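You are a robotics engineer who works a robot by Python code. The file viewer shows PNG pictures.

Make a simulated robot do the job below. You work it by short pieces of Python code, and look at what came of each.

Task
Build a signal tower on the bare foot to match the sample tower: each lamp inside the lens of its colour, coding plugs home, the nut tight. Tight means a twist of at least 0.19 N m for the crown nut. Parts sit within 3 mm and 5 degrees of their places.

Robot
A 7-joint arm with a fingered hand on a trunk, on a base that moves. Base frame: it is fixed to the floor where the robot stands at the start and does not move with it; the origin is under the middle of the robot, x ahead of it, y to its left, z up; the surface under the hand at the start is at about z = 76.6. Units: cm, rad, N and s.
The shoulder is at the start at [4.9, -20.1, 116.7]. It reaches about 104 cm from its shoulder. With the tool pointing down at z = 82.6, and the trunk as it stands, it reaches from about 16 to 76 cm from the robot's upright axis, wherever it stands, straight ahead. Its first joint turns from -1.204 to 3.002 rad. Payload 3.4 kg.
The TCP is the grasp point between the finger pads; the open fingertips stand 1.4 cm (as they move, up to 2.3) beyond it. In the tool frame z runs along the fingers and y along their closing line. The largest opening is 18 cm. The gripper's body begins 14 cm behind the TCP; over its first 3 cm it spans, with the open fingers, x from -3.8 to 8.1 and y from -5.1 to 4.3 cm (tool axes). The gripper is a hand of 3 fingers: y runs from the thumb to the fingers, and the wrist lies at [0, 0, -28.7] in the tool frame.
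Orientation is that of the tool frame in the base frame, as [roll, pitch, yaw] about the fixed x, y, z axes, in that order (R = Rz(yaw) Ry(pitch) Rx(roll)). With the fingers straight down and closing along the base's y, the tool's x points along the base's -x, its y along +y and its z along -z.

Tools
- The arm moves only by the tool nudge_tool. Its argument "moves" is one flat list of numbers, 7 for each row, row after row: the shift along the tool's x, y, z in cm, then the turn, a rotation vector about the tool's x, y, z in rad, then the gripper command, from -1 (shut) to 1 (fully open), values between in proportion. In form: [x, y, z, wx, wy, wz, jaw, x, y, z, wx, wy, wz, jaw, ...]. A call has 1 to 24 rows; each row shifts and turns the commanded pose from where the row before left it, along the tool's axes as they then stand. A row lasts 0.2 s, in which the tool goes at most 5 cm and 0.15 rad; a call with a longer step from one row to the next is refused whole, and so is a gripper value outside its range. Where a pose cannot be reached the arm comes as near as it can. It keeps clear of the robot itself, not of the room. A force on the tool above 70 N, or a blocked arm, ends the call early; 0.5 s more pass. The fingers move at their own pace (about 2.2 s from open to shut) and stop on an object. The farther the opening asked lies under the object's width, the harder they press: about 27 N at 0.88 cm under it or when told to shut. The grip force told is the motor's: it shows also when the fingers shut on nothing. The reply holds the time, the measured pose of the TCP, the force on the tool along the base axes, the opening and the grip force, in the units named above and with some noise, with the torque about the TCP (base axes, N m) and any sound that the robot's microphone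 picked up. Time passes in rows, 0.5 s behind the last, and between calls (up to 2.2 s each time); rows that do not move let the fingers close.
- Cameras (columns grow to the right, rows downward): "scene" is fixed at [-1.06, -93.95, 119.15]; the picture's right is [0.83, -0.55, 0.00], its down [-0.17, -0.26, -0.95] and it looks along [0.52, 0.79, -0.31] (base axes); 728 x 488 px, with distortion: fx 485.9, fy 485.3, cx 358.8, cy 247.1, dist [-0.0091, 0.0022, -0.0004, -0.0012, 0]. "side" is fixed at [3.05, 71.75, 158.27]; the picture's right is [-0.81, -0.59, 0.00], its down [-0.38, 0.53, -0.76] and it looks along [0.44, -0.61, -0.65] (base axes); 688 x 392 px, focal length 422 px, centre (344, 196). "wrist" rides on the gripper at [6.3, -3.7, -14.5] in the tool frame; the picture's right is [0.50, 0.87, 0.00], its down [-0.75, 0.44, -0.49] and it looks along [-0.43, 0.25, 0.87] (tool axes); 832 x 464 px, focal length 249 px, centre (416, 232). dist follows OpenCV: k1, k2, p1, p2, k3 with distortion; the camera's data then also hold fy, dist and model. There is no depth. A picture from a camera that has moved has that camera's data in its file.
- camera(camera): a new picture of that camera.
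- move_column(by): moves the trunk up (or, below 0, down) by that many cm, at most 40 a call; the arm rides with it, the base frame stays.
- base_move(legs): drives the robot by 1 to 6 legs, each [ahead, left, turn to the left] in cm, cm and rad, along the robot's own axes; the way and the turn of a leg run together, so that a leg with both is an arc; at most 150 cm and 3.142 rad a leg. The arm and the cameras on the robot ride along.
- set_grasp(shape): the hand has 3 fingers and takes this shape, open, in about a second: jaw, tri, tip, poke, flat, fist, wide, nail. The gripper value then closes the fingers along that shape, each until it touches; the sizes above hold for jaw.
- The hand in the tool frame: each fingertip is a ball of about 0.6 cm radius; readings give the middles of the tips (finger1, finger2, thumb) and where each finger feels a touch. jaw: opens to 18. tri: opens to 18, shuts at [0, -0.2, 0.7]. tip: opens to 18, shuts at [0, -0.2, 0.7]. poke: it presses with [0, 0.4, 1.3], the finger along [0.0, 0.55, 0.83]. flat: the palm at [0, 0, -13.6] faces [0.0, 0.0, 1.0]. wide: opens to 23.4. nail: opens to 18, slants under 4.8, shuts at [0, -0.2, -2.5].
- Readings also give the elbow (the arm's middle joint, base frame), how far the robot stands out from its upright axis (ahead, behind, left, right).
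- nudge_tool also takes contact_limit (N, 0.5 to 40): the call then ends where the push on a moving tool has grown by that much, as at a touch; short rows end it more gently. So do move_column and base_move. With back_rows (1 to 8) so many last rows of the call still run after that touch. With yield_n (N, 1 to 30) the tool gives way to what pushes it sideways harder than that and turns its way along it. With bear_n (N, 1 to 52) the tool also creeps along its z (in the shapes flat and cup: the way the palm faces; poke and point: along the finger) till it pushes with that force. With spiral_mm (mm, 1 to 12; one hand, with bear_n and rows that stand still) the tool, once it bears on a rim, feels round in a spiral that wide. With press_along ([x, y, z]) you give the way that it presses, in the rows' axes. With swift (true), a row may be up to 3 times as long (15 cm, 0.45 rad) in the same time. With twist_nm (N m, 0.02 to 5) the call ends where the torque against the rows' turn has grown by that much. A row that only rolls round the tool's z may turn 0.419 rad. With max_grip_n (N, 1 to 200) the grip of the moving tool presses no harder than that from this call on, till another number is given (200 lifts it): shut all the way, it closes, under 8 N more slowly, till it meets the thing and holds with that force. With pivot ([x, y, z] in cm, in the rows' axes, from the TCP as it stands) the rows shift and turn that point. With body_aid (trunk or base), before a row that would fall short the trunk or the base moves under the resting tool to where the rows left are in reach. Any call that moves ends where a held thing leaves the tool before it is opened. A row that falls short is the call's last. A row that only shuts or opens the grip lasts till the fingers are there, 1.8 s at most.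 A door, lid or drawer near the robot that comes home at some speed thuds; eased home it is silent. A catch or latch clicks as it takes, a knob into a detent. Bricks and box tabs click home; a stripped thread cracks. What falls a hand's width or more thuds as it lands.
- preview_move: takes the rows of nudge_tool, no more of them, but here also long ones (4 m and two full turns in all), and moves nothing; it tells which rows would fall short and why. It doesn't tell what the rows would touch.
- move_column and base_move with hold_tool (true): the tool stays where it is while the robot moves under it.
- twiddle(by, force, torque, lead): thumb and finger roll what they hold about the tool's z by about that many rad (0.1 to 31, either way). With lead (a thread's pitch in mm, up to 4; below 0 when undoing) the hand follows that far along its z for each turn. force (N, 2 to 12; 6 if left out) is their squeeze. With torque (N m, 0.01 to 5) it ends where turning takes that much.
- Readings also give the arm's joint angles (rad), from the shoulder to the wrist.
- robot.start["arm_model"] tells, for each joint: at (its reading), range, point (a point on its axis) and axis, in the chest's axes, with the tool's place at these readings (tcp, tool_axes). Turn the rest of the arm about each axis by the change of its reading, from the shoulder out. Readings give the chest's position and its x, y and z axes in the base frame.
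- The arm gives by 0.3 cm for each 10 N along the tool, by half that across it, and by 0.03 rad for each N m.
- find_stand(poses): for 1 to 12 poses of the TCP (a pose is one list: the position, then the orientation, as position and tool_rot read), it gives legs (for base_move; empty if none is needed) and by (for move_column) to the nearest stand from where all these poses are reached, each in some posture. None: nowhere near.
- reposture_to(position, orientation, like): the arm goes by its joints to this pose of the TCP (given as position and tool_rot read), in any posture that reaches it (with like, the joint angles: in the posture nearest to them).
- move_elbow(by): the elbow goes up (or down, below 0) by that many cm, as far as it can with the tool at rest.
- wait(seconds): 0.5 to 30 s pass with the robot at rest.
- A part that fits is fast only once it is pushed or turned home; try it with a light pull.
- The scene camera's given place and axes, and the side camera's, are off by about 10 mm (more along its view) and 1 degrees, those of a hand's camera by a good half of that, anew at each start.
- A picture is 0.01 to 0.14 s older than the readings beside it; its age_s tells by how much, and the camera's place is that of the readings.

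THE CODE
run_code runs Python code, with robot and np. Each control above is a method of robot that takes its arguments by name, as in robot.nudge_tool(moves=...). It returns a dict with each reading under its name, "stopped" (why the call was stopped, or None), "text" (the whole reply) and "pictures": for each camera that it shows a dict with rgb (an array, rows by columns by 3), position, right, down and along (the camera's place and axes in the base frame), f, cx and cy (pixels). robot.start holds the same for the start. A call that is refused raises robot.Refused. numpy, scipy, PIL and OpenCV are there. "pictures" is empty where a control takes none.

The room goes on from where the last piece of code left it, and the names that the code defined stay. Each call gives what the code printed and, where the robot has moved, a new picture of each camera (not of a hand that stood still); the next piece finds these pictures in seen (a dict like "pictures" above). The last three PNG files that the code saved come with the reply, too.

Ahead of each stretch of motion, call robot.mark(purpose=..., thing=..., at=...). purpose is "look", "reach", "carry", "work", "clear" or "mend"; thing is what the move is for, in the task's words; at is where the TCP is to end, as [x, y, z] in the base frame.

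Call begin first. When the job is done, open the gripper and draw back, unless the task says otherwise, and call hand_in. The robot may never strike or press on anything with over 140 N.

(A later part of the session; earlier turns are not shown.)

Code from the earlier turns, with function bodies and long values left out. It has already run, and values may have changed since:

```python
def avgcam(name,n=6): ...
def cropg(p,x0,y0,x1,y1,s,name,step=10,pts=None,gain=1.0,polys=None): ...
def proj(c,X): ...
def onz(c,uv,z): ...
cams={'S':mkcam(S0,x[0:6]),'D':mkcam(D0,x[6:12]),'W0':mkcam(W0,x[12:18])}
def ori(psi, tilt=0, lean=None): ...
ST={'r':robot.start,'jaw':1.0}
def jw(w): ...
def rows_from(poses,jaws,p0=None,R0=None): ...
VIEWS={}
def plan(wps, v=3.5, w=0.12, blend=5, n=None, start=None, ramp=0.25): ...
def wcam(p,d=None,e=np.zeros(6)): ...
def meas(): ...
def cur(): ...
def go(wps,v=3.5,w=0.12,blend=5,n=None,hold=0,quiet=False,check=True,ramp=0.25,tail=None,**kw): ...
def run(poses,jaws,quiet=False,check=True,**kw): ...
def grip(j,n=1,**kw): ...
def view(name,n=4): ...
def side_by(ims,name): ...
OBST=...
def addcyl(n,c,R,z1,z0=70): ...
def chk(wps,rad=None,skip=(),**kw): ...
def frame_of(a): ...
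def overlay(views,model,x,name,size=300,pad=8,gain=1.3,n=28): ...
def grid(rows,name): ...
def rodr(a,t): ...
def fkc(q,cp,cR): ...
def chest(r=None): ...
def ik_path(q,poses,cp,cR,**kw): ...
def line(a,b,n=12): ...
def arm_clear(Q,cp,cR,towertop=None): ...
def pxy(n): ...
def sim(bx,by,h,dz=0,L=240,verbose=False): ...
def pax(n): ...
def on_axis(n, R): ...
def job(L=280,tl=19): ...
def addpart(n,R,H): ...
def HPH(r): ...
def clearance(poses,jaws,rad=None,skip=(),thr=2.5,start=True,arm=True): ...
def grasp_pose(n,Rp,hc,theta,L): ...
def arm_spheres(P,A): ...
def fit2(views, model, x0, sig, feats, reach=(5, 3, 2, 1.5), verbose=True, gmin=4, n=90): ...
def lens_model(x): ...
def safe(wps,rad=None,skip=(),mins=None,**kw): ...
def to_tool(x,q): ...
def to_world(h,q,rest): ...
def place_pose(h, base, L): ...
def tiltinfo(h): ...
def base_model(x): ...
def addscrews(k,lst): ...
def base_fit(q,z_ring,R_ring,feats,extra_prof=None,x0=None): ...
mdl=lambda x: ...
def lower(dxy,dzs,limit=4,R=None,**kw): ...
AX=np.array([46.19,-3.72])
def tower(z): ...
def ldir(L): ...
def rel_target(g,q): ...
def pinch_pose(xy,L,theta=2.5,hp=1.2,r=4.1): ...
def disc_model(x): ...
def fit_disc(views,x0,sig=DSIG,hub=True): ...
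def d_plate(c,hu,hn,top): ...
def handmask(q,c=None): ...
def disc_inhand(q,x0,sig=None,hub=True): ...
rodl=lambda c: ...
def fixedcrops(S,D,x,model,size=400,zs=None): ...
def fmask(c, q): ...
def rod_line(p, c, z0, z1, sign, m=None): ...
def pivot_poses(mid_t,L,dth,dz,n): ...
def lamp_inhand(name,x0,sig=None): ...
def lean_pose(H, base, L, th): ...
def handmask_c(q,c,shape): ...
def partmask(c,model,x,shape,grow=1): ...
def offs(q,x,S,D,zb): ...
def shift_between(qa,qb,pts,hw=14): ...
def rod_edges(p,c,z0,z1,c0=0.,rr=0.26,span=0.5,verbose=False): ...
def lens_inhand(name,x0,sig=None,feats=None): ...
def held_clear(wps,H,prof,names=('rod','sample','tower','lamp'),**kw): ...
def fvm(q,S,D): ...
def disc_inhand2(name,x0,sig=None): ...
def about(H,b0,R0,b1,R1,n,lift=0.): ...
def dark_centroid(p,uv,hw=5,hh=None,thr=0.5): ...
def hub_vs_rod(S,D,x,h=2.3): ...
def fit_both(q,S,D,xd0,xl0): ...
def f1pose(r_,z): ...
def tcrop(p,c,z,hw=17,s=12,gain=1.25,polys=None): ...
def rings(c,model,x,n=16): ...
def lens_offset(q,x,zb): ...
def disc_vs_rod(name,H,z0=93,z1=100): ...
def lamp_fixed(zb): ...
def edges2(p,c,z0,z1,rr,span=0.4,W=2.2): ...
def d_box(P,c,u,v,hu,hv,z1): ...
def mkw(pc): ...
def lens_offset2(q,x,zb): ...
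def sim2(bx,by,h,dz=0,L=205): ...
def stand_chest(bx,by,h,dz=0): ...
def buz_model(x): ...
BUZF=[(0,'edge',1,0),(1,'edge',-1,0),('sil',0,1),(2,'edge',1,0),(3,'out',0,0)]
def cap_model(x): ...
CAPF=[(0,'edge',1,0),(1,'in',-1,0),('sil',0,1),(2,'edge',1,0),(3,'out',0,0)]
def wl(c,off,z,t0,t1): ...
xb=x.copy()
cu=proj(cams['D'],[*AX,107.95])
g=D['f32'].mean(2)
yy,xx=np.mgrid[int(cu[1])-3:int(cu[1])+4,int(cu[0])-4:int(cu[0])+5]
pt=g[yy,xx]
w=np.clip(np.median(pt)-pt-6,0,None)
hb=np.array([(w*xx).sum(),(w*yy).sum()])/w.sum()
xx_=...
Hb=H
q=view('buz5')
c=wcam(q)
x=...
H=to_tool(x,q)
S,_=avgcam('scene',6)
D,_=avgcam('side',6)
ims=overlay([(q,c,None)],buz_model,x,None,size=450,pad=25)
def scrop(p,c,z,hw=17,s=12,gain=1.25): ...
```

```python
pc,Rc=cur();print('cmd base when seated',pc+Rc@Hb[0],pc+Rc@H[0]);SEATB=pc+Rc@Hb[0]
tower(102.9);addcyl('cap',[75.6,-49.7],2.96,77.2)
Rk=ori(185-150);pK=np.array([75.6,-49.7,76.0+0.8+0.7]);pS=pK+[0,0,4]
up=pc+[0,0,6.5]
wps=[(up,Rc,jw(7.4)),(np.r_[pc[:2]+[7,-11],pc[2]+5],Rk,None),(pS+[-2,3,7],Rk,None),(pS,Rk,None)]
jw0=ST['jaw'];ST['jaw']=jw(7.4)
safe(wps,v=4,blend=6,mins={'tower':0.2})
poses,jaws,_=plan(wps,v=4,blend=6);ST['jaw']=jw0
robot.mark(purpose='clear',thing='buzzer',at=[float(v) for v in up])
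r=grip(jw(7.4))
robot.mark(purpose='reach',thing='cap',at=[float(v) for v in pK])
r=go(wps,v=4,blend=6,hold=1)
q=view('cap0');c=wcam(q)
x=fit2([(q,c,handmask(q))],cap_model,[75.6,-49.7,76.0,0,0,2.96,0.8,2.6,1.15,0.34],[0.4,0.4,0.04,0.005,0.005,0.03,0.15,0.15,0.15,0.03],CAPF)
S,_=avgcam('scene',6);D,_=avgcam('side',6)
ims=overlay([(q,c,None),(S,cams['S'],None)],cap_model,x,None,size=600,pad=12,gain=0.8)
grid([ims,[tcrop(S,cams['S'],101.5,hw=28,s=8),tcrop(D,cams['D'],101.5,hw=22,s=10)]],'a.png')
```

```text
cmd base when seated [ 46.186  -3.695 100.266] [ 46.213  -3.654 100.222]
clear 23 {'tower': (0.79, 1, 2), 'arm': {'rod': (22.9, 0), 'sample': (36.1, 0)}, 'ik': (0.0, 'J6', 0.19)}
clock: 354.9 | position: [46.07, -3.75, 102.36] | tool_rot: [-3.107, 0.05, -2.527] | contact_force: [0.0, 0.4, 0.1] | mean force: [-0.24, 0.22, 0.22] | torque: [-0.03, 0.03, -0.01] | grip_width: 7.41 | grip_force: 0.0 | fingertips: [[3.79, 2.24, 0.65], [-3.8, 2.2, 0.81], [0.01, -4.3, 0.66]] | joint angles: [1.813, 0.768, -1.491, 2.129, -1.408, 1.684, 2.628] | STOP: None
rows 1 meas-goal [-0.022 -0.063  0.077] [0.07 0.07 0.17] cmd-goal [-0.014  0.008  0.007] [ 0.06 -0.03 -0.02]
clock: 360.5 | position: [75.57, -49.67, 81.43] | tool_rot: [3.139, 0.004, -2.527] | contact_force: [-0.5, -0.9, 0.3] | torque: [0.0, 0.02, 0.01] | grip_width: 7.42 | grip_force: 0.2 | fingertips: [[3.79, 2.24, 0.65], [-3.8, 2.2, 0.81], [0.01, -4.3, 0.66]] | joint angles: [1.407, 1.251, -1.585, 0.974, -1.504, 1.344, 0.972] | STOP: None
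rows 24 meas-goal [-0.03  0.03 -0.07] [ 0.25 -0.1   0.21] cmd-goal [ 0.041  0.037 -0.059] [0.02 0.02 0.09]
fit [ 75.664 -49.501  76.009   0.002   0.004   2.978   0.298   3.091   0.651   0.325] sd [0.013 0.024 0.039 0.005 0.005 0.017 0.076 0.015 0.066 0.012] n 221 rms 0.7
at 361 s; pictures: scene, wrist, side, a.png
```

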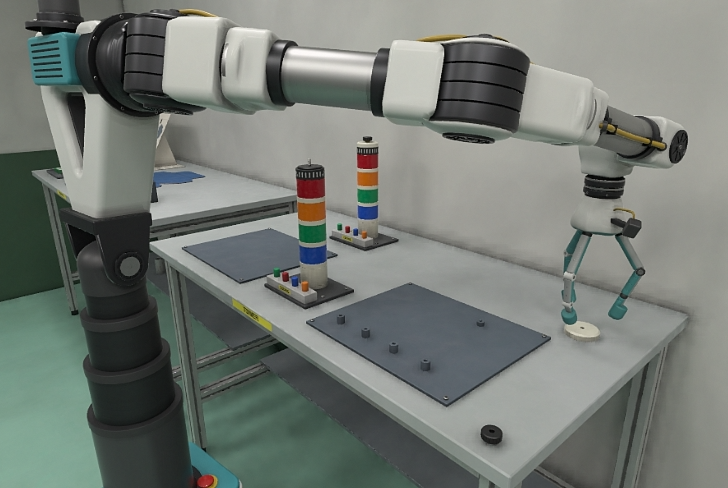

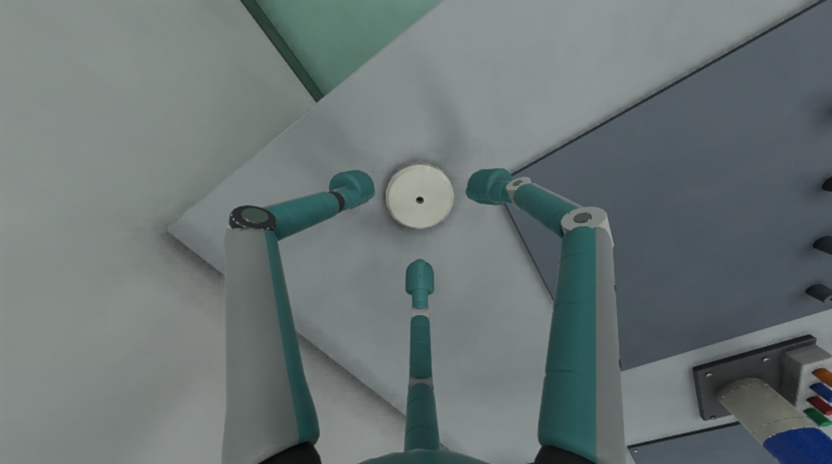

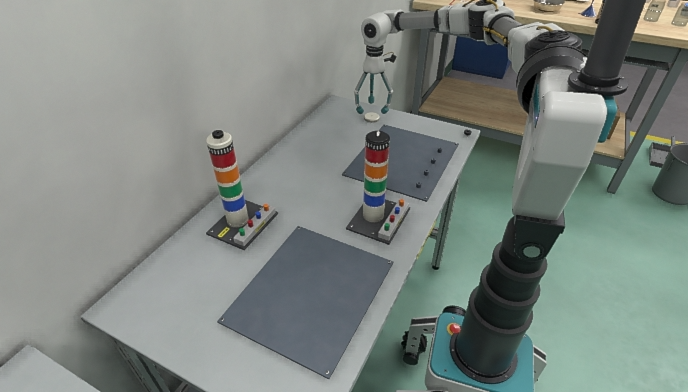

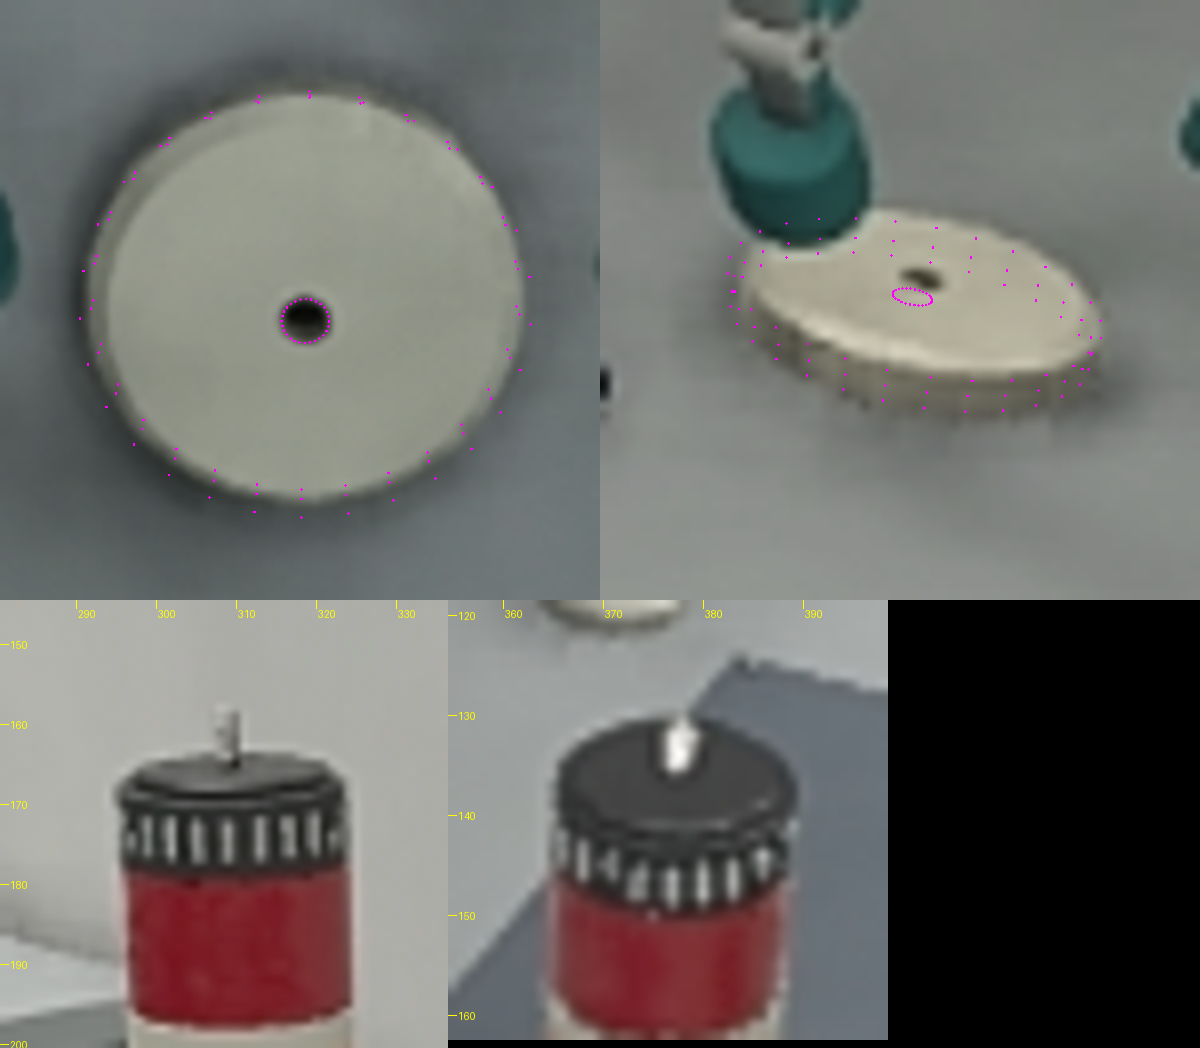

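```python
CAPF2=[(1,'in',0,0),(3,'out',0,0)]
x=fit2([(q,c,handmask(q))],cap_model,[75.65,-49.7,76.0,0,0,2.96,0.8,2.6,1.15,0.33],[0.4,0.4,0.02,0.003,0.003,0.03,0.03,0.01,0.2,0.03],CAPF2,reach=(3,2,1.5,1.5))
Sp,_=S,None
xs=fit2([(S,cams['S'],handmask_c(q,cams['S'],S['rgb'].shape))],cap_model,[75.7,-49.7,75.92,0,0,2.96,0.8,2.6,1.15,0.33],[0.4,0.4,0.02,0.003,0.003,0.03,0.2,0.1,0.2,0.01],[(0,'out',1,0),(1,'in',1,0),(2,'in',-1,0),(3,'out',0,0)],reach=(2,1.5,1.5))
ims=overlay([(q,c,None)],cap_model,x,None,size=600,pad=12,gain=0.8)+overlay([(S,cams['S'],None)],cap_model,xs,None,size=600,pad=12,gain=0.8)
side_by(ims,'a.png')
```

```text
fit [ 75.582 -49.71   75.998   0.001   0.002   2.935   0.795   2.6     1.203   0.315] sd [0.009 0.015 0.02  0.003 0.003 0.007 0.029 0.01  0.055 0.012] n 190 rms 0.42
fit [ 75.521 -49.745  75.919  -0.      0.      2.965   0.966   2.643   1.245   0.331] sd [0.066 0.047 0.02  0.003 0.003 0.027 0.036 0.056 0.047 0.01 ] n 213 rms 0.3
at 361 s; pictures: a.png
```

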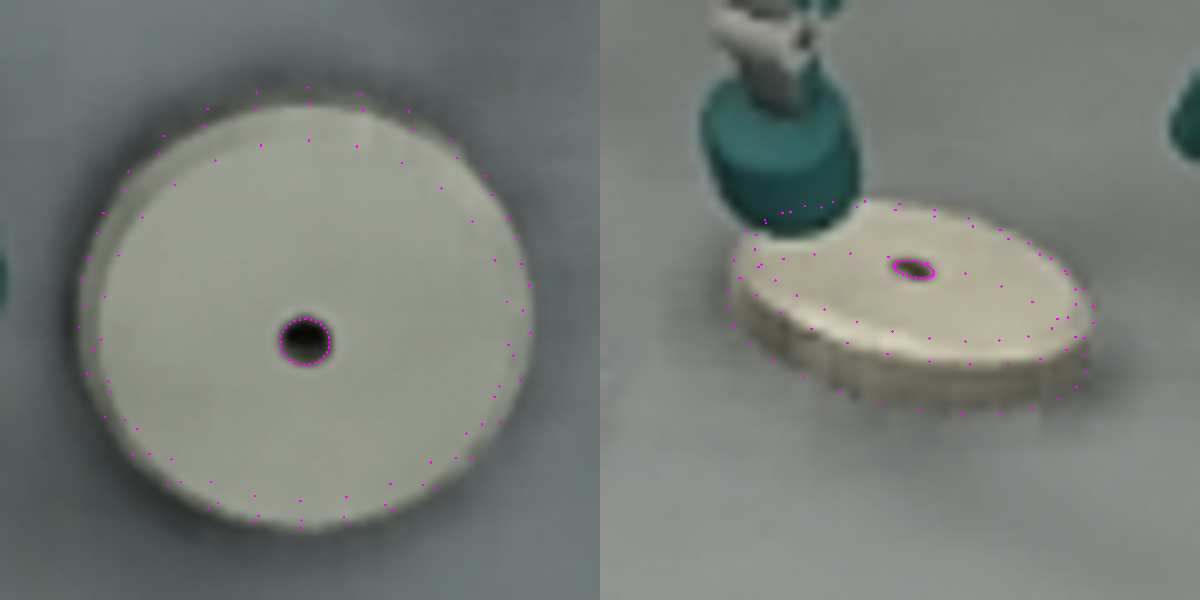

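```python
xc=np.array([75.58,-49.72,75.95,0,0,2.945,0.9,2.62,1.25,0.325])
xc=fit2([(q,c,handmask(q))],cap_model,xc,[0.3,0.3,0.03,0.003,0.003,0.01,0.01,0.01,0.03,0.02],CAPF2,reach=(2,1.5))
addcyl('cap',xc[:2],2.95,77.2)
pK=rel_target(np.r_[xc[:2],77.48],q)
wps=[(pK,Rk,None)]
chk(wps,v=1.1)
r=go(wps,v=1.1,hold=1,contact_limit=3)
q=view('cap1');c=wcam(q)
x=fit2([(q,c,handmask(q))],cap_model,xc,[0.3,0.3,0.15,0.003,0.003,0.003,0.01,0.01,0.03,0.02],CAPF2,reach=(3,2,1.5))
H=to_tool(x,q);print(tiltinfo(H))
S,_=avgcam('scene',6)
ims=overlay([(q,c,None),(S,cams['S'],None)],cap_model,x,'a.png',size=600,pad=22,gain=1)
```

```text
fit [ 75.578 -49.721  75.935   0.001   0.003   2.934   0.897   2.62    1.263   0.316] sd [0.008 0.013 0.028 0.003 0.003 0.006 0.01  0.01  0.026 0.011] n 190 rms 0.43
clear 5 {'table': (0.24, 5, 0), 'matR': (0.94, 5, 11), 'cap': (0.78, 5, 0), 'arm': {'rod': (33.2, 3), 'sample': (61.0, 4)}, 'ik': (0.0, 'J6', 0.66)}
clock: 362.9 | position: [75.69, -49.61, 77.54] | tool_rot: [3.139, 0.004, -2.527] | contact_force: [-0.2, 0.9, 1.2] | torque: [0.01, 0.01, 0.0] | grip_width: 7.42 | grip_force: 0.1 | fingertips: [[3.79, 2.24, 0.65], [-3.8, 2.2, 0.81], [0.01, -4.3, 0.66]] | joint angles: [1.33, 1.222, -1.588, 0.929, -1.475, 1.271, 0.949] | STOP: None
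rows 6 meas-goal [0.041 0.104 0.049] [ 0.25 -0.1   0.21] cmd-goal [-0.009 -0.001 -0.006] [-0.07  0.02 -0.04]
fit [ 75.744 -49.621  75.948   0.003   0.005   2.934   0.897   2.62    1.259   0.327] sd [0.008 0.014 0.03  0.003 0.003 0.003 0.01  0.01  0.022 0.009] n 190 rms 0.36
tilt 0.6 toward tool angle -27, base [-0.03 -0.04  1.59]
at 363 s; pictures: scene, wrist, side, a.png
```

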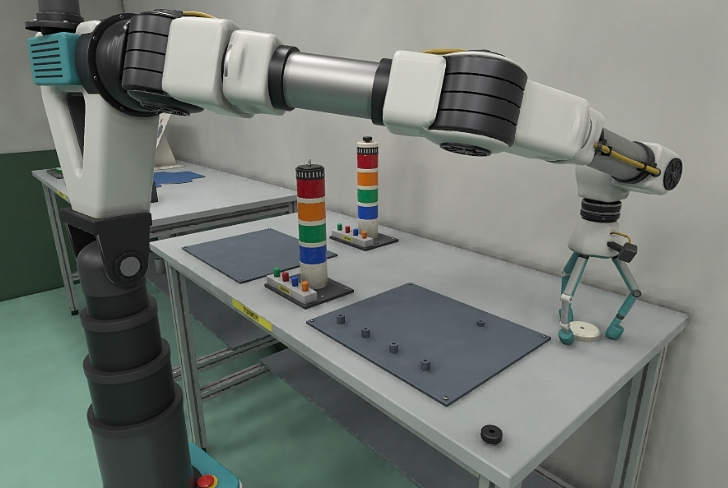

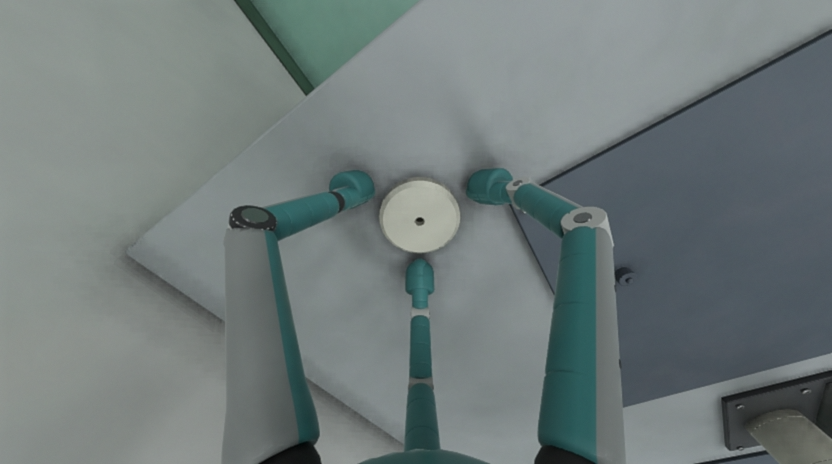

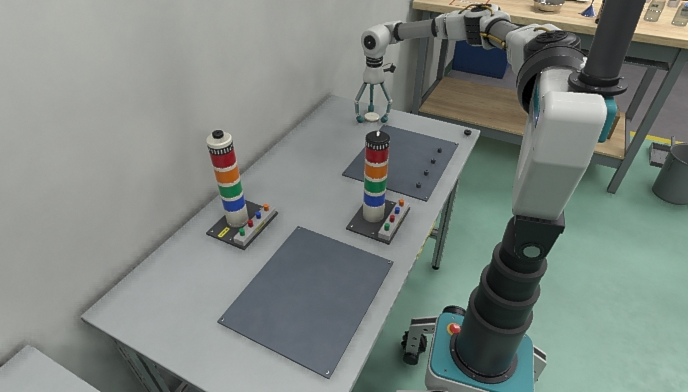

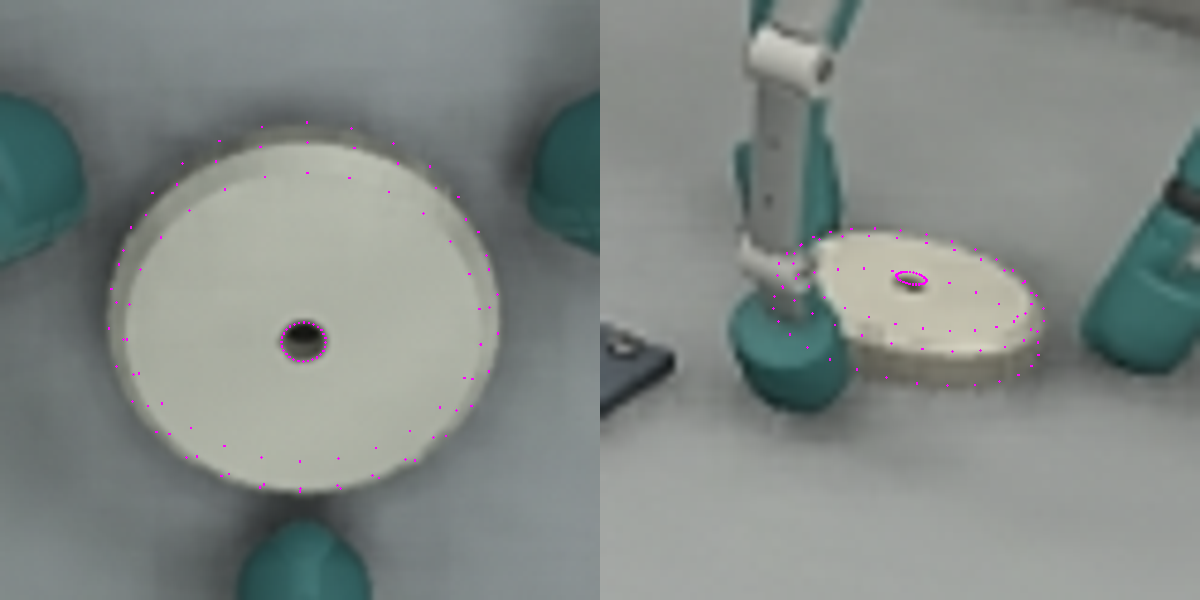

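```python
pc,Rc=cur();d=np.array([0,0,-0.05])
r=run([(pc+d,Rc)]*4,[jw(7.0),-1,-1,-1],check=False,max_grip_n=7)
q=view('cap2');c=wcam(q)
x=fit2([(q,c,handmask(q))],cap_model,x,[0.3,0.3,0.15,0.03,0.03,0.003,0.01,0.01,0.01,0.02],CAPF2,reach=(3,2,1.5))
H=to_tool(x,q);print(tiltinfo(H))
S,_=avgcam('scene',6)
ims=overlay([(q,c,None),(S,cams['S'],None)],cap_model,x,'a.png',size=600,pad=22,gain=1)
```

```text
clock: 364.6 | position: [75.68, -49.61, 77.52] | tool_rot: [3.139, 0.004, -2.527] | contact_force: [-0.9, -0.4, -0.6] | mean force: [0.03, 0.06, 0.07] | torque: [-0.02, 0.0, -0.01] | grip_width: 5.59 | grip_force: 7.0 | fingertips: [[2.89, 1.72, 0.65], [-2.75, 1.67, 0.68], [0.05, -3.4, 0.7]] | touch: [[2.58, 1.41, 0.74], [-2.45, 1.47, 0.69], [0.02, -3.01, 0.67]] | joint angles: [1.33, 1.222, -1.588, 0.929, -1.475, 1.269, 0.951] | STOP: None
rows 4 meas-goal [0.041 0.105 0.085] [ 0.32 -0.12  0.25] cmd-goal [ 0.015 -0.01  -0.019] [ 0.09 -0.03 -0.  ]
fit [ 75.683 -49.708  76.043  -0.      0.021   2.934   0.899   2.62    1.257   0.328] sd [0.011 0.022 0.04  0.007 0.007 0.003 0.01  0.01  0.01  0.009] n 170 rms 0.3
tilt 1.4 toward tool angle -51, base [ 0.06 -0.09  1.48]
at 365 s; pictures: scene, wrist, side, a.png
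```

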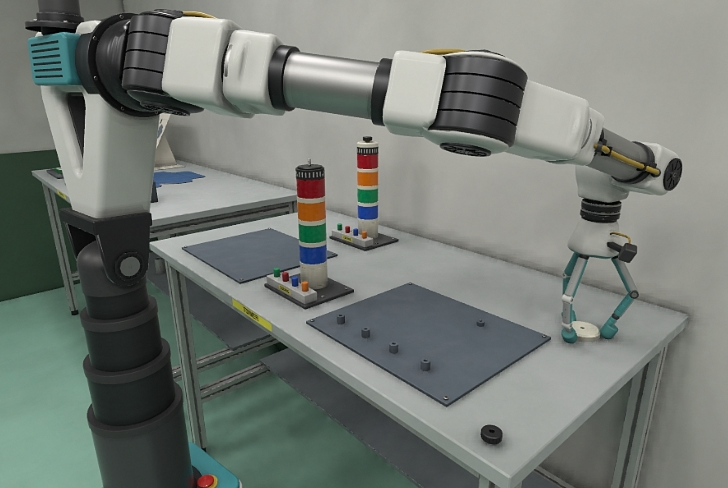

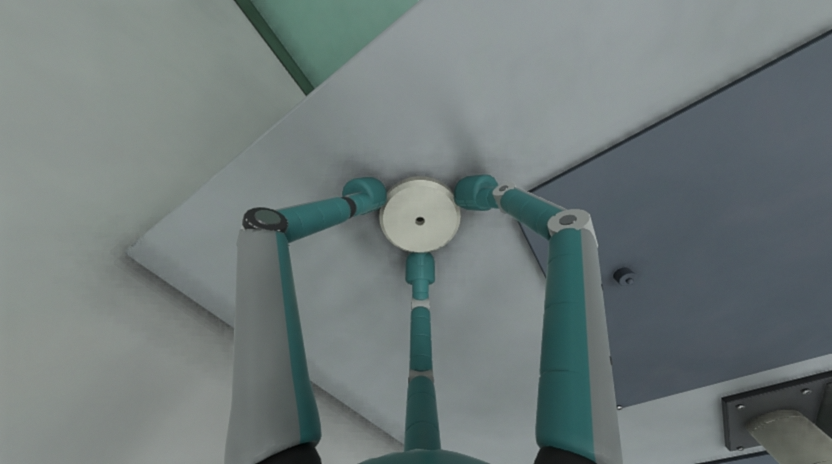

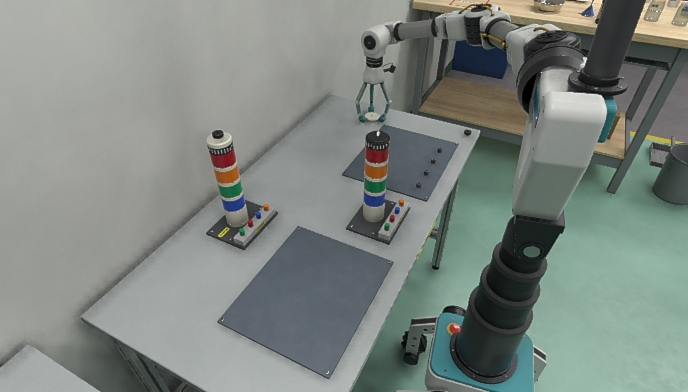

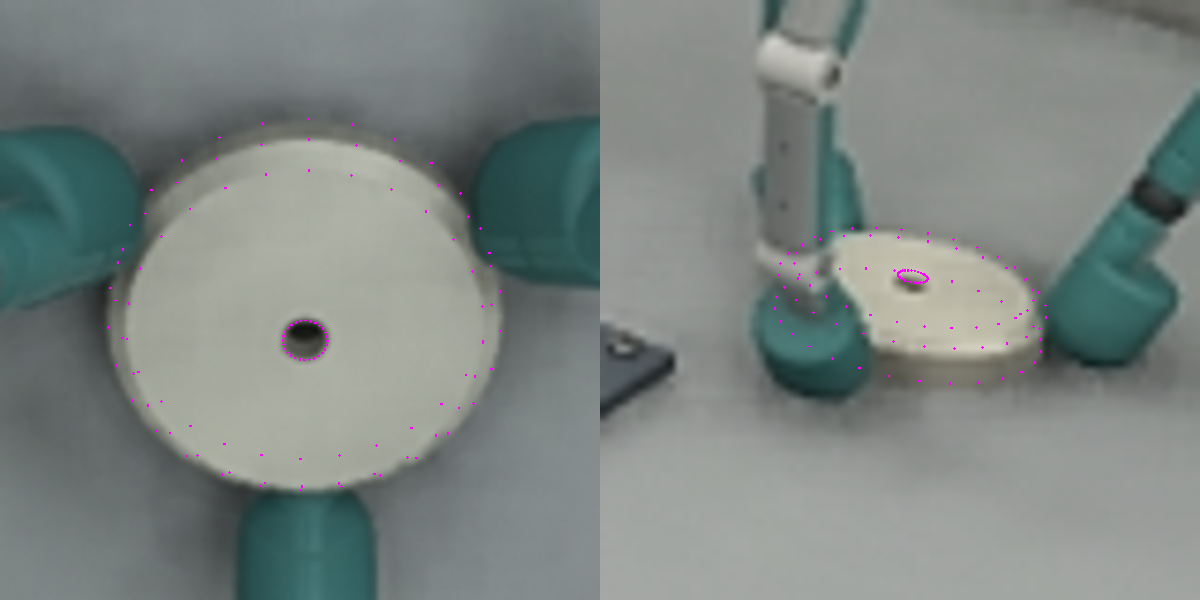

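```python
OBST.pop('cap',None)
CPROF=[(2.95,0),(2.95,0.9),(2.6,1.26),(2.6,0)]
Hc=(H[0],np.array([0,0,-1.]));pc,Rc=cur()
pT,RT=place_pose(Hc,[SEATB[0],SEATB[1],105.25],185)
wps=[(pc+[0,0,7],Rc,None),(np.r_[pT[:2]+[6,-10],pT[2]+3.0],RT,None),(pT+[0,0,2.4],RT,None),(pT,RT,None)]
safe(wps,rad=3.4,v=3.6,blend=6,mins={'table':0.0,'matR':0.3});held_clear(wps,Hc,CPROF,v=3.6,blend=6)
robot.mark(purpose='carry',thing='cap',at=[float(v) for v in place_pose(Hc,[*AX,102.5],185)[0]])
r=go(wps,v=3.6,blend=6,hold=1)
q=view('cap3');c=wcam(q)
x=fit2([(q,c,handmask(q))],cap_model,to_world(Hc,q,xc[5:]),[0.2,0.2,0.15,0.03,0.03,0.003,0.01,0.01,0.01,0.02],CAPF2,reach=(3,2,1.5))
H=to_tool(x,q);print(tiltinfo(H),'cmd base',cur()[0]+cur()[1]@H[0])
S,_=avgcam('scene',8);D,_=avgcam('side',8)
ims=overlay([(q,c,None)],cap_model,x,None,size=450,pad=25,gain=1)
grid([ims+[tcrop(S,cams['S'],104.5,hw=28,s=8,gain=1),tcrop(D,cams['D'],104.5,hw=22,s=10,gain=1)]],'a.png')
```

```text
clear 26 {'table': (0.16, 0, 0), 'matR': (1.63, 0, 11), 'arm': {'rod': (26.9, 25), 'sample': (38.0, 25)}, 'ik': (0.0, 'J6', 0.14)}
held {'rod': (2.42, 26), 'sample': (32.14, 26), 'tower': (2.35, 26)}
clock: 371.5 | position: [46.2, -3.54, 106.77] | tool_rot: [3.141, -0.005, -2.528] | contact_force: [-0.9, -0.4, -1.2] | torque: [-0.02, 0.06, 0.0] | grip_width: 5.51 | grip_force: 7.0 | fingertips: [[2.89, 1.72, 0.65], [-2.82, 1.55, 0.67], [0.05, -3.4, 0.7]] | touch: [[2.49, 1.39, 0.75], [-2.48, 1.48, 0.76], [0.06, -3.11, 0.66]] | joint angles: [1.881, 0.752, -1.457, 2.037, -1.274, 1.745, 2.576] | STOP: None
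rows 27 meas-goal [0.014 0.05  0.044] [-0.14  0.25  0.16] cmd-goal [-0.021  0.077  0.046] [-0.01  0.01 -0.  ]
fit [ 46.156  -3.638 105.251   0.011  -0.115   2.934   0.895   2.62    1.265   0.299] sd [0.012 0.032 0.056 0.011 0.014 0.003 0.01  0.01  0.01  0.016] n 169 rms 0.84
tilt 6.7 toward tool angle 122, base [ 0.08 -0.06  1.52] cmd base [ 46.127  -3.607 105.253]
at 372 s; pictures: scene, wrist, side, a.png
```

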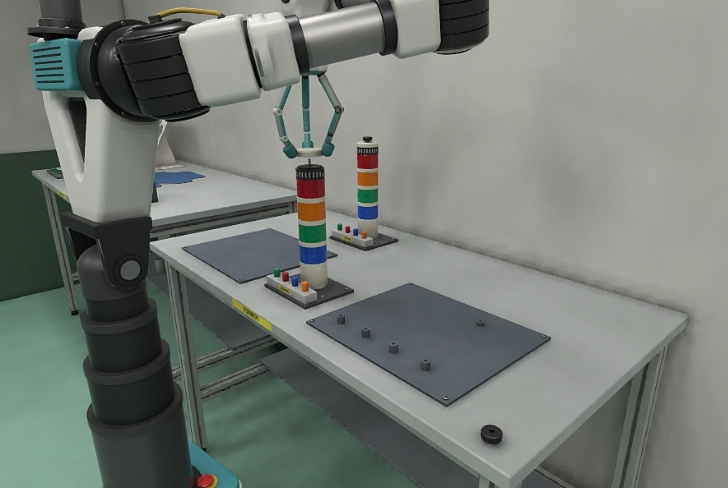

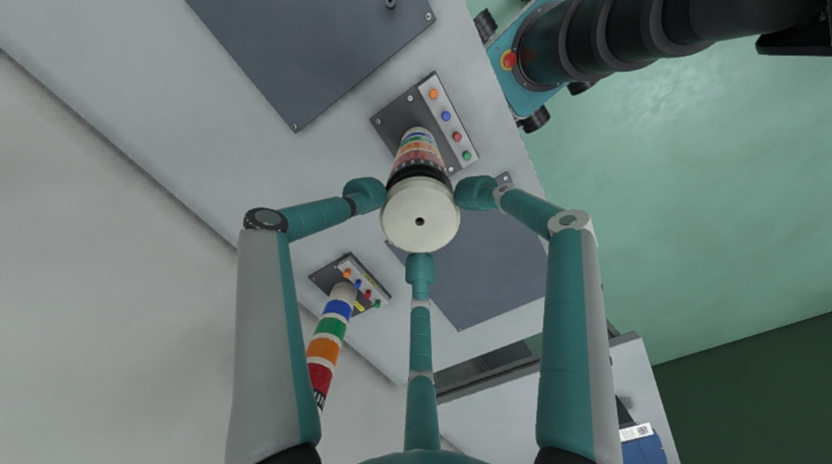

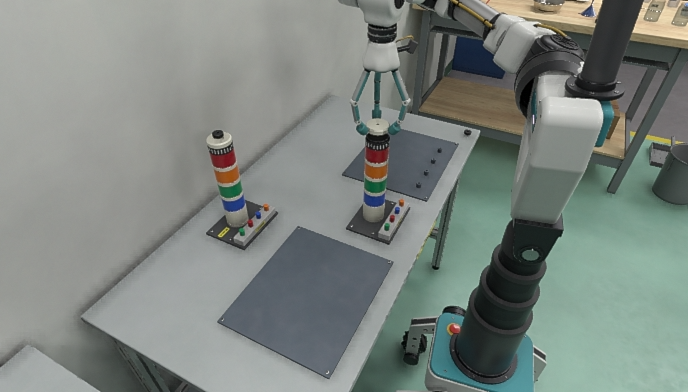

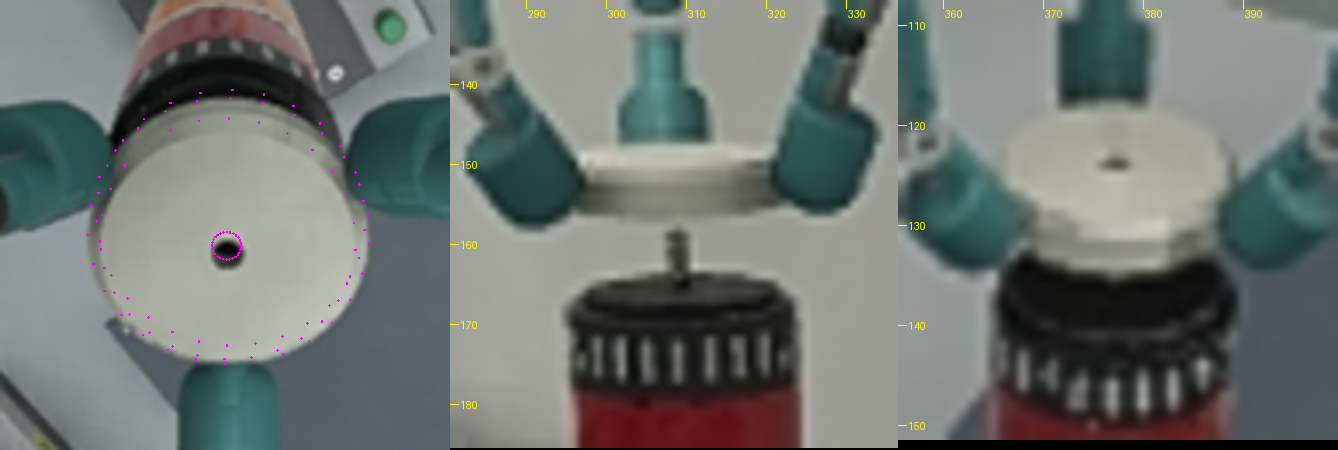

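```python
def blob(p,cu,hx,hy,thr=0.5):
    g=p['f32'].mean(2);yy,xx=np.mgrid[int(round(cu[1]))-hy:int(round(cu[1]))+hy+1,int(round(cu[0]))-hx:int(round(cu[0]))+hx+1];pt=g[yy,xx];m=np.percentile(pt,70)
    w=np.clip((m-pt)/(m*thr)-0.12,0,1);return np.array([(w*xx).sum(),(w*yy).sum()])/w.sum()
for n in('cap1','cap2','cap3'): print(n,blob(VIEWS[n],[420,221],8,8,0.35))
x=fit2([(q,c,handmask(q))],cap_model,to_world(Hc,q,xc[5:]),[0.1,0.1,0.08,0.02,0.02,0.003,0.01,0.01,0.01,0.02],[(0,'in',1,0),(1,'edge',-1,0),(3,'out',0,0)],reach=(1.5,1.5))
H=to_tool(x,q);print(tiltinfo(H),'cmd base',cur()[0]+cur()[1]@H[0], 'seat ref',SEATB)
hb=blob(D,proj(cams['D'],[*AX,106.35]),4,3);P=onz(cams['D'],hb,106.35);print('D bore',hb,P[:2]-AX,'lat',(P[:2]-AX)@[-0.87,-0.5])
for z0,z1,rr in((106.0,106.25,2.75),(105.1,105.3,2.95),(105.9,106.1,2.95)):
    print(z0,z1,rr,'S',edges2(S,cams['S'],z0,z1,rr,span=0.3),'D',edges2(D,cams['D'],z0,z1,rr,span=0.3))
print('rod S',rod_edges(S,cams['S'],103.5,104.3)[::2],'buz S',edges2(S,cams['S'],100.9,102.3,2.95),'buz D',edges2(D,cams['D'],100.9,102.3,2.95))
overlay([(q,c,None),(S,cams['S'],None),(D,cams['D'],None)],cap_model,x,'a.png',size=450,pad=8,gain=1);
```

```text
cap1 [419.271 220.961]
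cap2 [419.574 220.593]
cap3 [419.328 221.064]
fit [ 46.227  -3.578 105.273   0.013  -0.007   2.933   0.898   2.62    1.261   0.321] sd [0.009 0.015 0.032 0.009 0.009 0.003 0.01  0.01  0.01  0.009] n 173 rms 0.4
tilt 0.8 toward tool angle 84, base [-0.01 -0.05  1.5 ] cmd base [ 46.199  -3.548 105.276] seat ref [ 46.186  -3.695 100.266]
D bore [377.287 123.36 ] [0.142 0.071] lat -0.15927110337947847
106.0 106.25 2.75 S (np.float64(0.013), np.float64(4.94)) D (np.float64(-0.098), np.float64(5.23))
105.1 105.3 2.95 S (np.float64(0.17), np.float64(5.7)) D (np.float64(0.039), np.float64(5.5))
105.9 106.1 2.95 S (np.float64(0.009), np.float64(5.35)) D (np.float64(0.028), np.float64(5.91))
rod S (np.float64(0.026408989168734173), np.float64(0.5481384785239752)) buz S (np.float64(0.104), np.float64(5.9)) buz D (np.float64(-0.065), np.float64(5.73))
at 372 s; pictures: a.png
```

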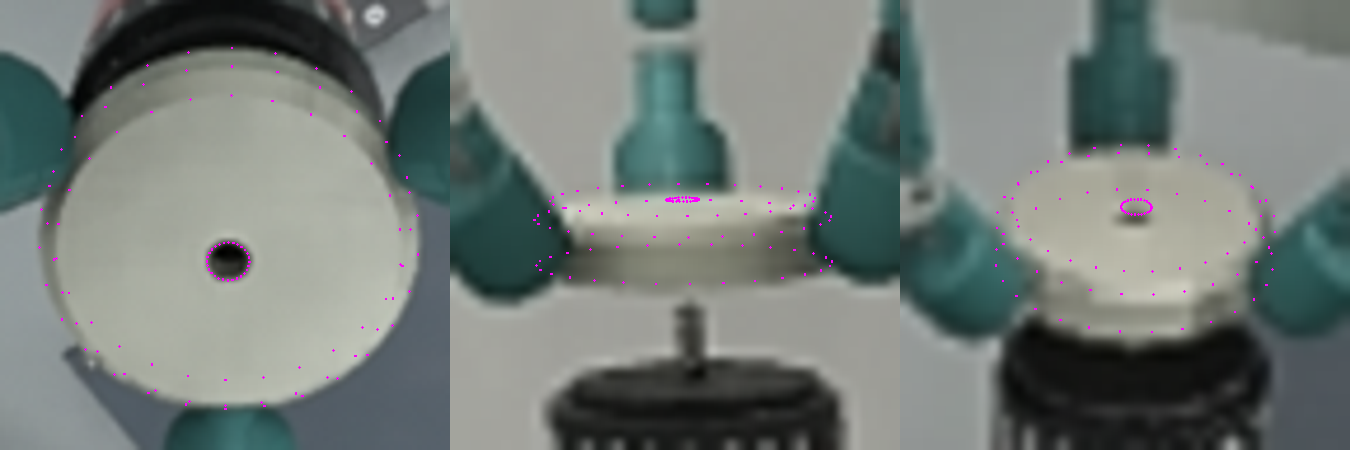

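```python
Hc=H
r=lower(np.array([-0.04,-0.17]),[0.1,0.35,0.65,0.9,1.15,1.4,1.7,2.0,2.25,2.45,2.6,2.75,2.9],limit=3)
q=view('cap4');c=wcam(q)
x=fit2([(q,c,handmask(q))],cap_model,to_world(Hc,q,xc[5:]),[0.1,0.1,0.1,0.03,0.03,0.003,0.01,0.01,0.01,0.02],[(0,'in',1,0),(1,'edge',-1,0)],reach=(2,1.5,1.5))
H=to_tool(x,q);print(tiltinfo(H),'cmd base',cur()[0]+cur()[1]@H[0])
S,_=avgcam('scene',6);D,_=avgcam('side',6)
ims=overlay([(q,c,None)],cap_model,x,None,size=450,pad=25,gain=1)
grid([ims+[tcrop(S,cams['S'],102.5,hw=28,s=8,gain=1),tcrop(D,cams['D'],102.5,hw=22,s=10,gain=1)]],'a.png')
```

```text
clock: 374.9 | position: [46.14, -3.65, 104.24] | tool_rot: [3.141, -0.004, -2.527] | contact_force: [1.0, 0.6, 1.7] | torque: [-0.03, -0.02, 0.0] | grip_width: 5.51 | grip_force: 7.0 | fingertips: [[2.93, 1.69, 0.71], [-2.82, 1.55, 0.67], [0.05, -3.4, 0.7]] | touch: [[2.53, 1.45, 0.7], [-2.48, 1.51, 0.68], [-0.07, -2.97, 0.75]] | joint angles: [1.84, 0.764, -1.475, 2.066, -1.319, 1.712, 2.583] | stopped in row 13: the force on the tool changed by as much as was asked; the commanded pose now lies on the row's line, as far along as the tool got | STOP: stopped in row 13: the force on the tool changed by as much as was asked; the commanded pose now lies on the row's line, as far along as the tool got
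rows 13 meas-goal [0.015 0.033 0.368] [-0.09  0.2   0.22] cmd-goal [-0.009 -0.011  0.216] [-0.03  0.03 -0.05]
fit [ 46.189  -3.674 102.754   0.018  -0.003   2.934   0.897   2.62    1.263   0.316] sd [0.01  0.017 0.037 0.012 0.011 0.003 0.01  0.01  0.01  0.02 ] n 82 rms 0.54
tilt 0.9 toward tool angle 55, base [-0.03 -0.05  1.49] cmd base [ 46.169  -3.716 102.603]
at 375 s; pictures: scene, wrist, side, a.png
```

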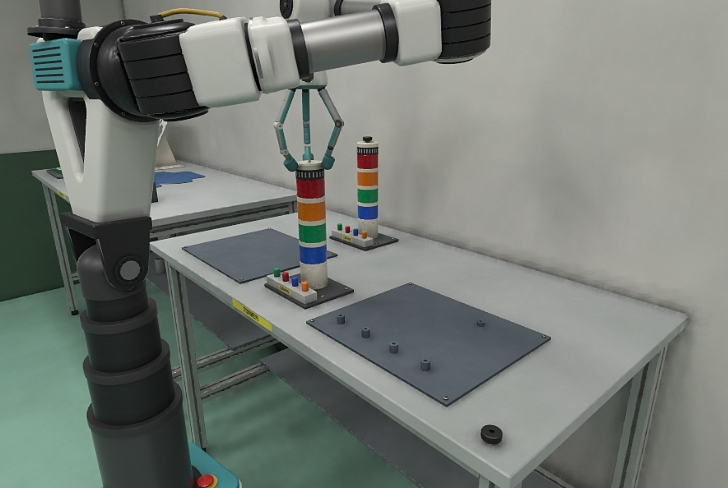

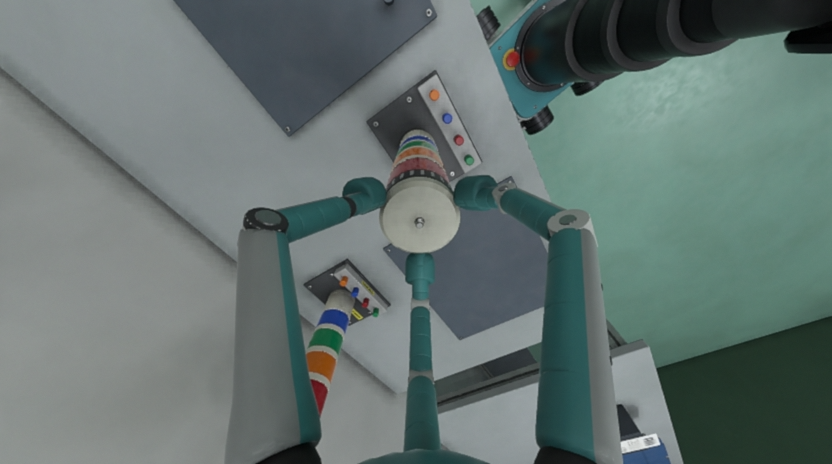

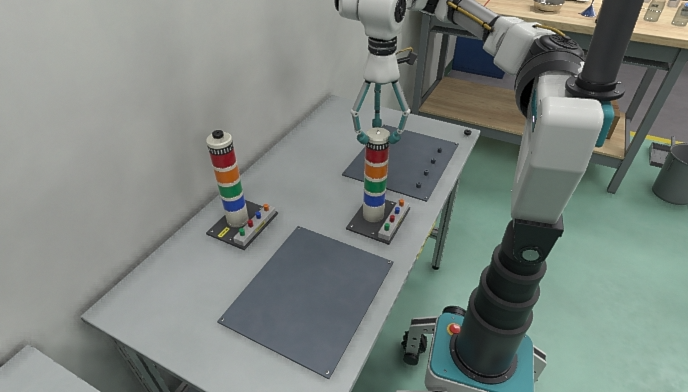

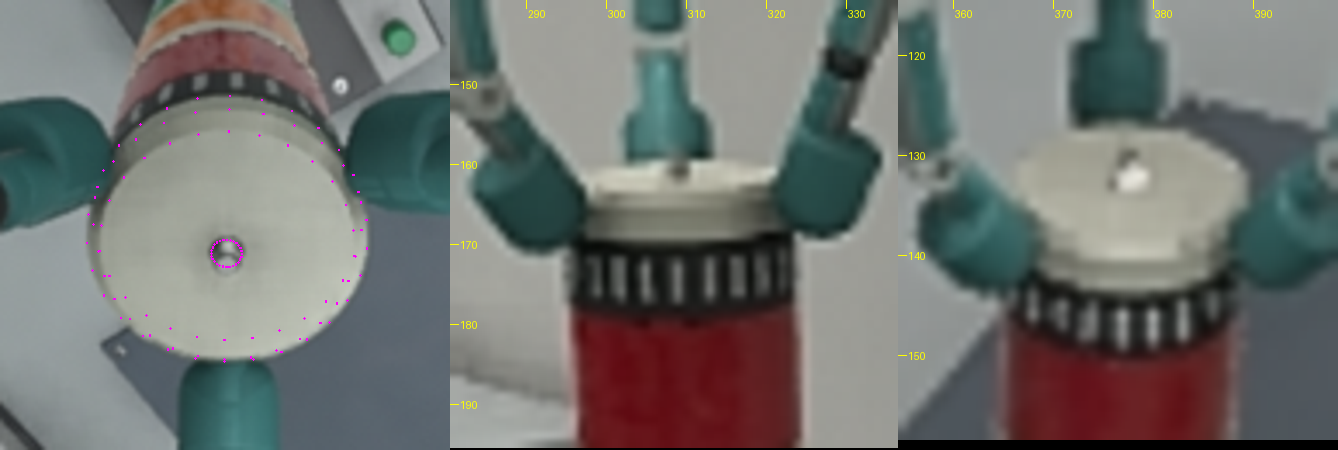

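```python
pc,Rc=cur();SEATC=pc+Rc@H[0]
tower(103.8);addcyl('nut',[41.3,-59.6],1.3,77.5)
Rn=ori(300-150);pN=np.array([41.3,-59.6,77.0+0.7]);pS=pN+[0,0,4]
up=pc+[0,0,5.5]
wps=[(up,Rc,jw(7.4)),(np.r_[pc[:2]+[-1,-11],pc[2]+4],ori(205-150),jw(7.0)),(pS+[0.3,4,8],ori(292-150),jw(4.6)),(pS,Rn,jw(4.4))]
jw0=ST['jaw'];ST['jaw']=jw(7.4)
safe(wps,v=4,blend=6,w=0.135,mins={'tower':0.2})
poses,jaws,_=plan(wps,v=4,blend=6,w=0.135);ST['jaw']=jw0
cp,cR=chest();qq=np.array(ST['r']['joint angles']);off=fkc(qq,cp,cR)[2]-meas()[0];Q,E=ik_path(qq,[(p+off,R) for p,R in poses],cp,cR,it=10);print(Q[[0,len(Q)//2,-1]].round(2),len(Q))
rows=rows_from(poses,jaws,pc,Rc)
print(robot.preview_move(moves=rows[:24*7])['text'][:300])
```

```text
clear 25 {'tower': (0.79, 1, 2), 'arm': {'rod': (24.5, 0), 'sample': (36.1, 0)}, 'ik': (0.0, 'J6', 0.16)}
[[ 1.84  0.77 -1.47  2.07 -1.32  1.71  2.59]
 [ 1.7   1.79 -1.39  2.31 -1.41  1.76  0.73]
 [ 1.68  2.21 -1.86  1.84 -1.67  1.35 -1.1 ]] 25
every row is in reach
fingertips at the last pose, as now bent (base frame): [[43.1, -62.3, 81.3], [38.1, -59.4, 81.3], [43.1, -56.5, 81.3]]
at 375 s; pictures: scene, wrist, side
```

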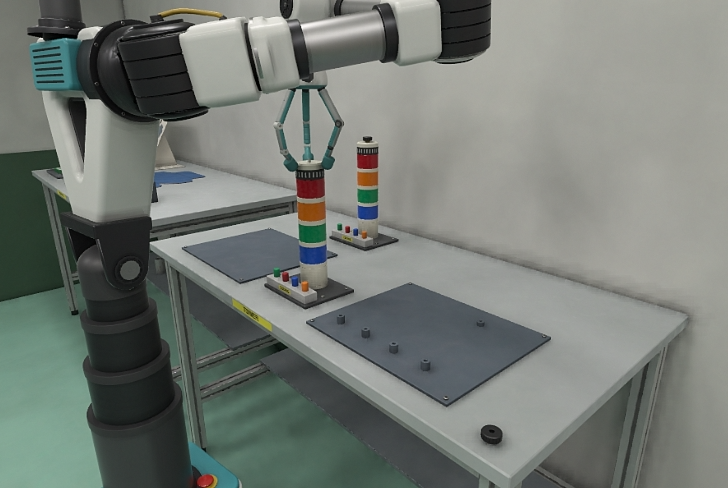

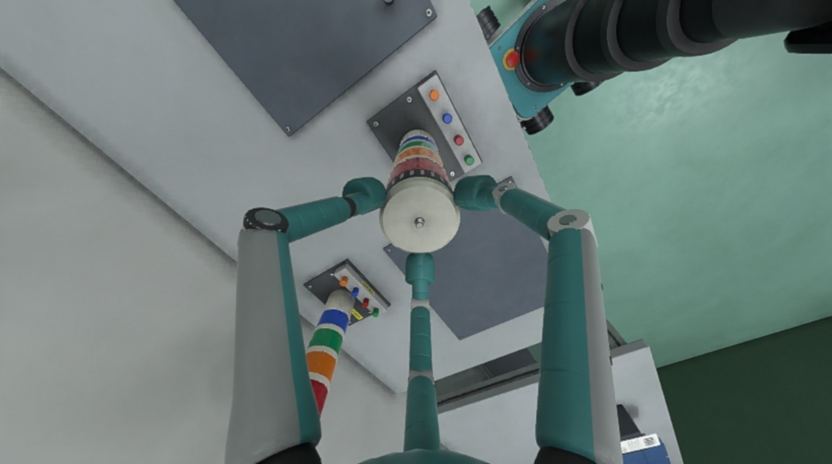

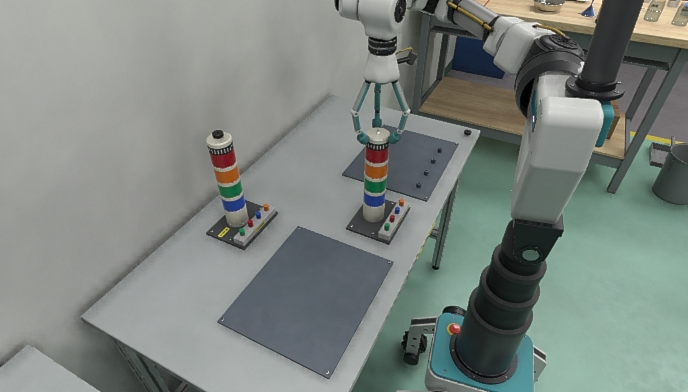

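```python
Rn=ori(185-150)
wps=[(up,Rc,jw(7.4)),(np.r_[pc[:2]+[-1,-11],pc[2]+4],Rn,jw(7.0)),(pS+[0.3,4,8],Rn,jw(4.6)),(pS,Rn,jw(4.4))]
jw0=ST['jaw'];ST['jaw']=jw(7.4)
safe(wps,v=4,blend=6,mins={'tower':0.2});ST['jaw']=jw0
robot.mark(purpose='clear',thing='cap',at=[float(v) for v in up])
r=grip(jw(7.4))
robot.mark(purpose='reach',thing='crown nut',at=[float(v) for v in pN])
r=go(wps,v=4,blend=6,hold=1)
q=view('nut0',6);c=wcam(q)
S,_=avgcam('scene',8);D,_=avgcam('side',8)
def pcrop(p,c,P,hw,s,gain=1.3,polys=None):
    cu=proj(c,P).round().astype(int);return cropg(p,cu[0]-hw,cu[1]-hw,cu[0]+hw,cu[1]+hw,s,None,gain=gain,polys=polys)
grid([[pcrop(q,c,[41.3,-59.6,77],28,9,1.5),pcrop(S,cams['S'],[41.3,-59.6,77],21,12,1.5)],[tcrop(S,cams['S'],102,hw=22,s=9,gain=1),scrop(S,cams['S'],102,hw=16,s=12,gain=1),tcrop(D,cams['D'],102,hw=18,s=10,gain=1)]],'a.png')
```

```text
clear 23 {'tower': (0.79, 1, 2), 'arm': {'rod': (24.6, 0), 'sample': (36.1, 0)}, 'ik': (0.0, 'J6', 0.18)}
clock: 376.1 | position: [46.13, -3.61, 104.22] | tool_rot: [3.141, -0.006, -2.527] | contact_force: [0.0, -0.2, -0.1] | mean force: [0.08, -0.28, 0.4] | torque: [0.03, -0.03, 0.04] | grip_width: 7.35 | grip_force: 0.0 | fingertips: [[3.66, 2.09, 0.79], [-3.7, 2.05, 0.59], [0.06, -4.33, 0.76]] | joint angles: [1.84, 0.764, -1.475, 2.066, -1.319, 1.712, 2.585] | STOP: None
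rows 1 meas-goal [0.013 0.084 0.132] [-0.13  0.26  0.27] cmd-goal [0.012 0.005 0.035] [ 0.09 -0.03  0.07]
clock: 381.6 | position: [41.28, -59.62, 81.81] | tool_rot: [-3.141, -0.004, -2.527] | contact_force: [0.0, 0.7, 0.4] | torque: [-0.01, -0.02, -0.01] | grip_width: 4.43 | grip_force: 0.1 | fingertips: [[2.53, 1.42, 0.81], [-2.54, 1.5, 0.71], [0.03, -2.86, 0.69]] | joint angles: [1.717, 2.217, -1.847, 1.85, -1.686, 1.386, 0.909] | STOP: None
rows 24 meas-goal [-0.02 -0.02  0.11] [-0.16  0.17  0.21] cmd-goal [-0.028 -0.078  0.092] [-0.05 -0.06 -0.11]
at 382 s; pictures: scene, wrist, side, a.png
```

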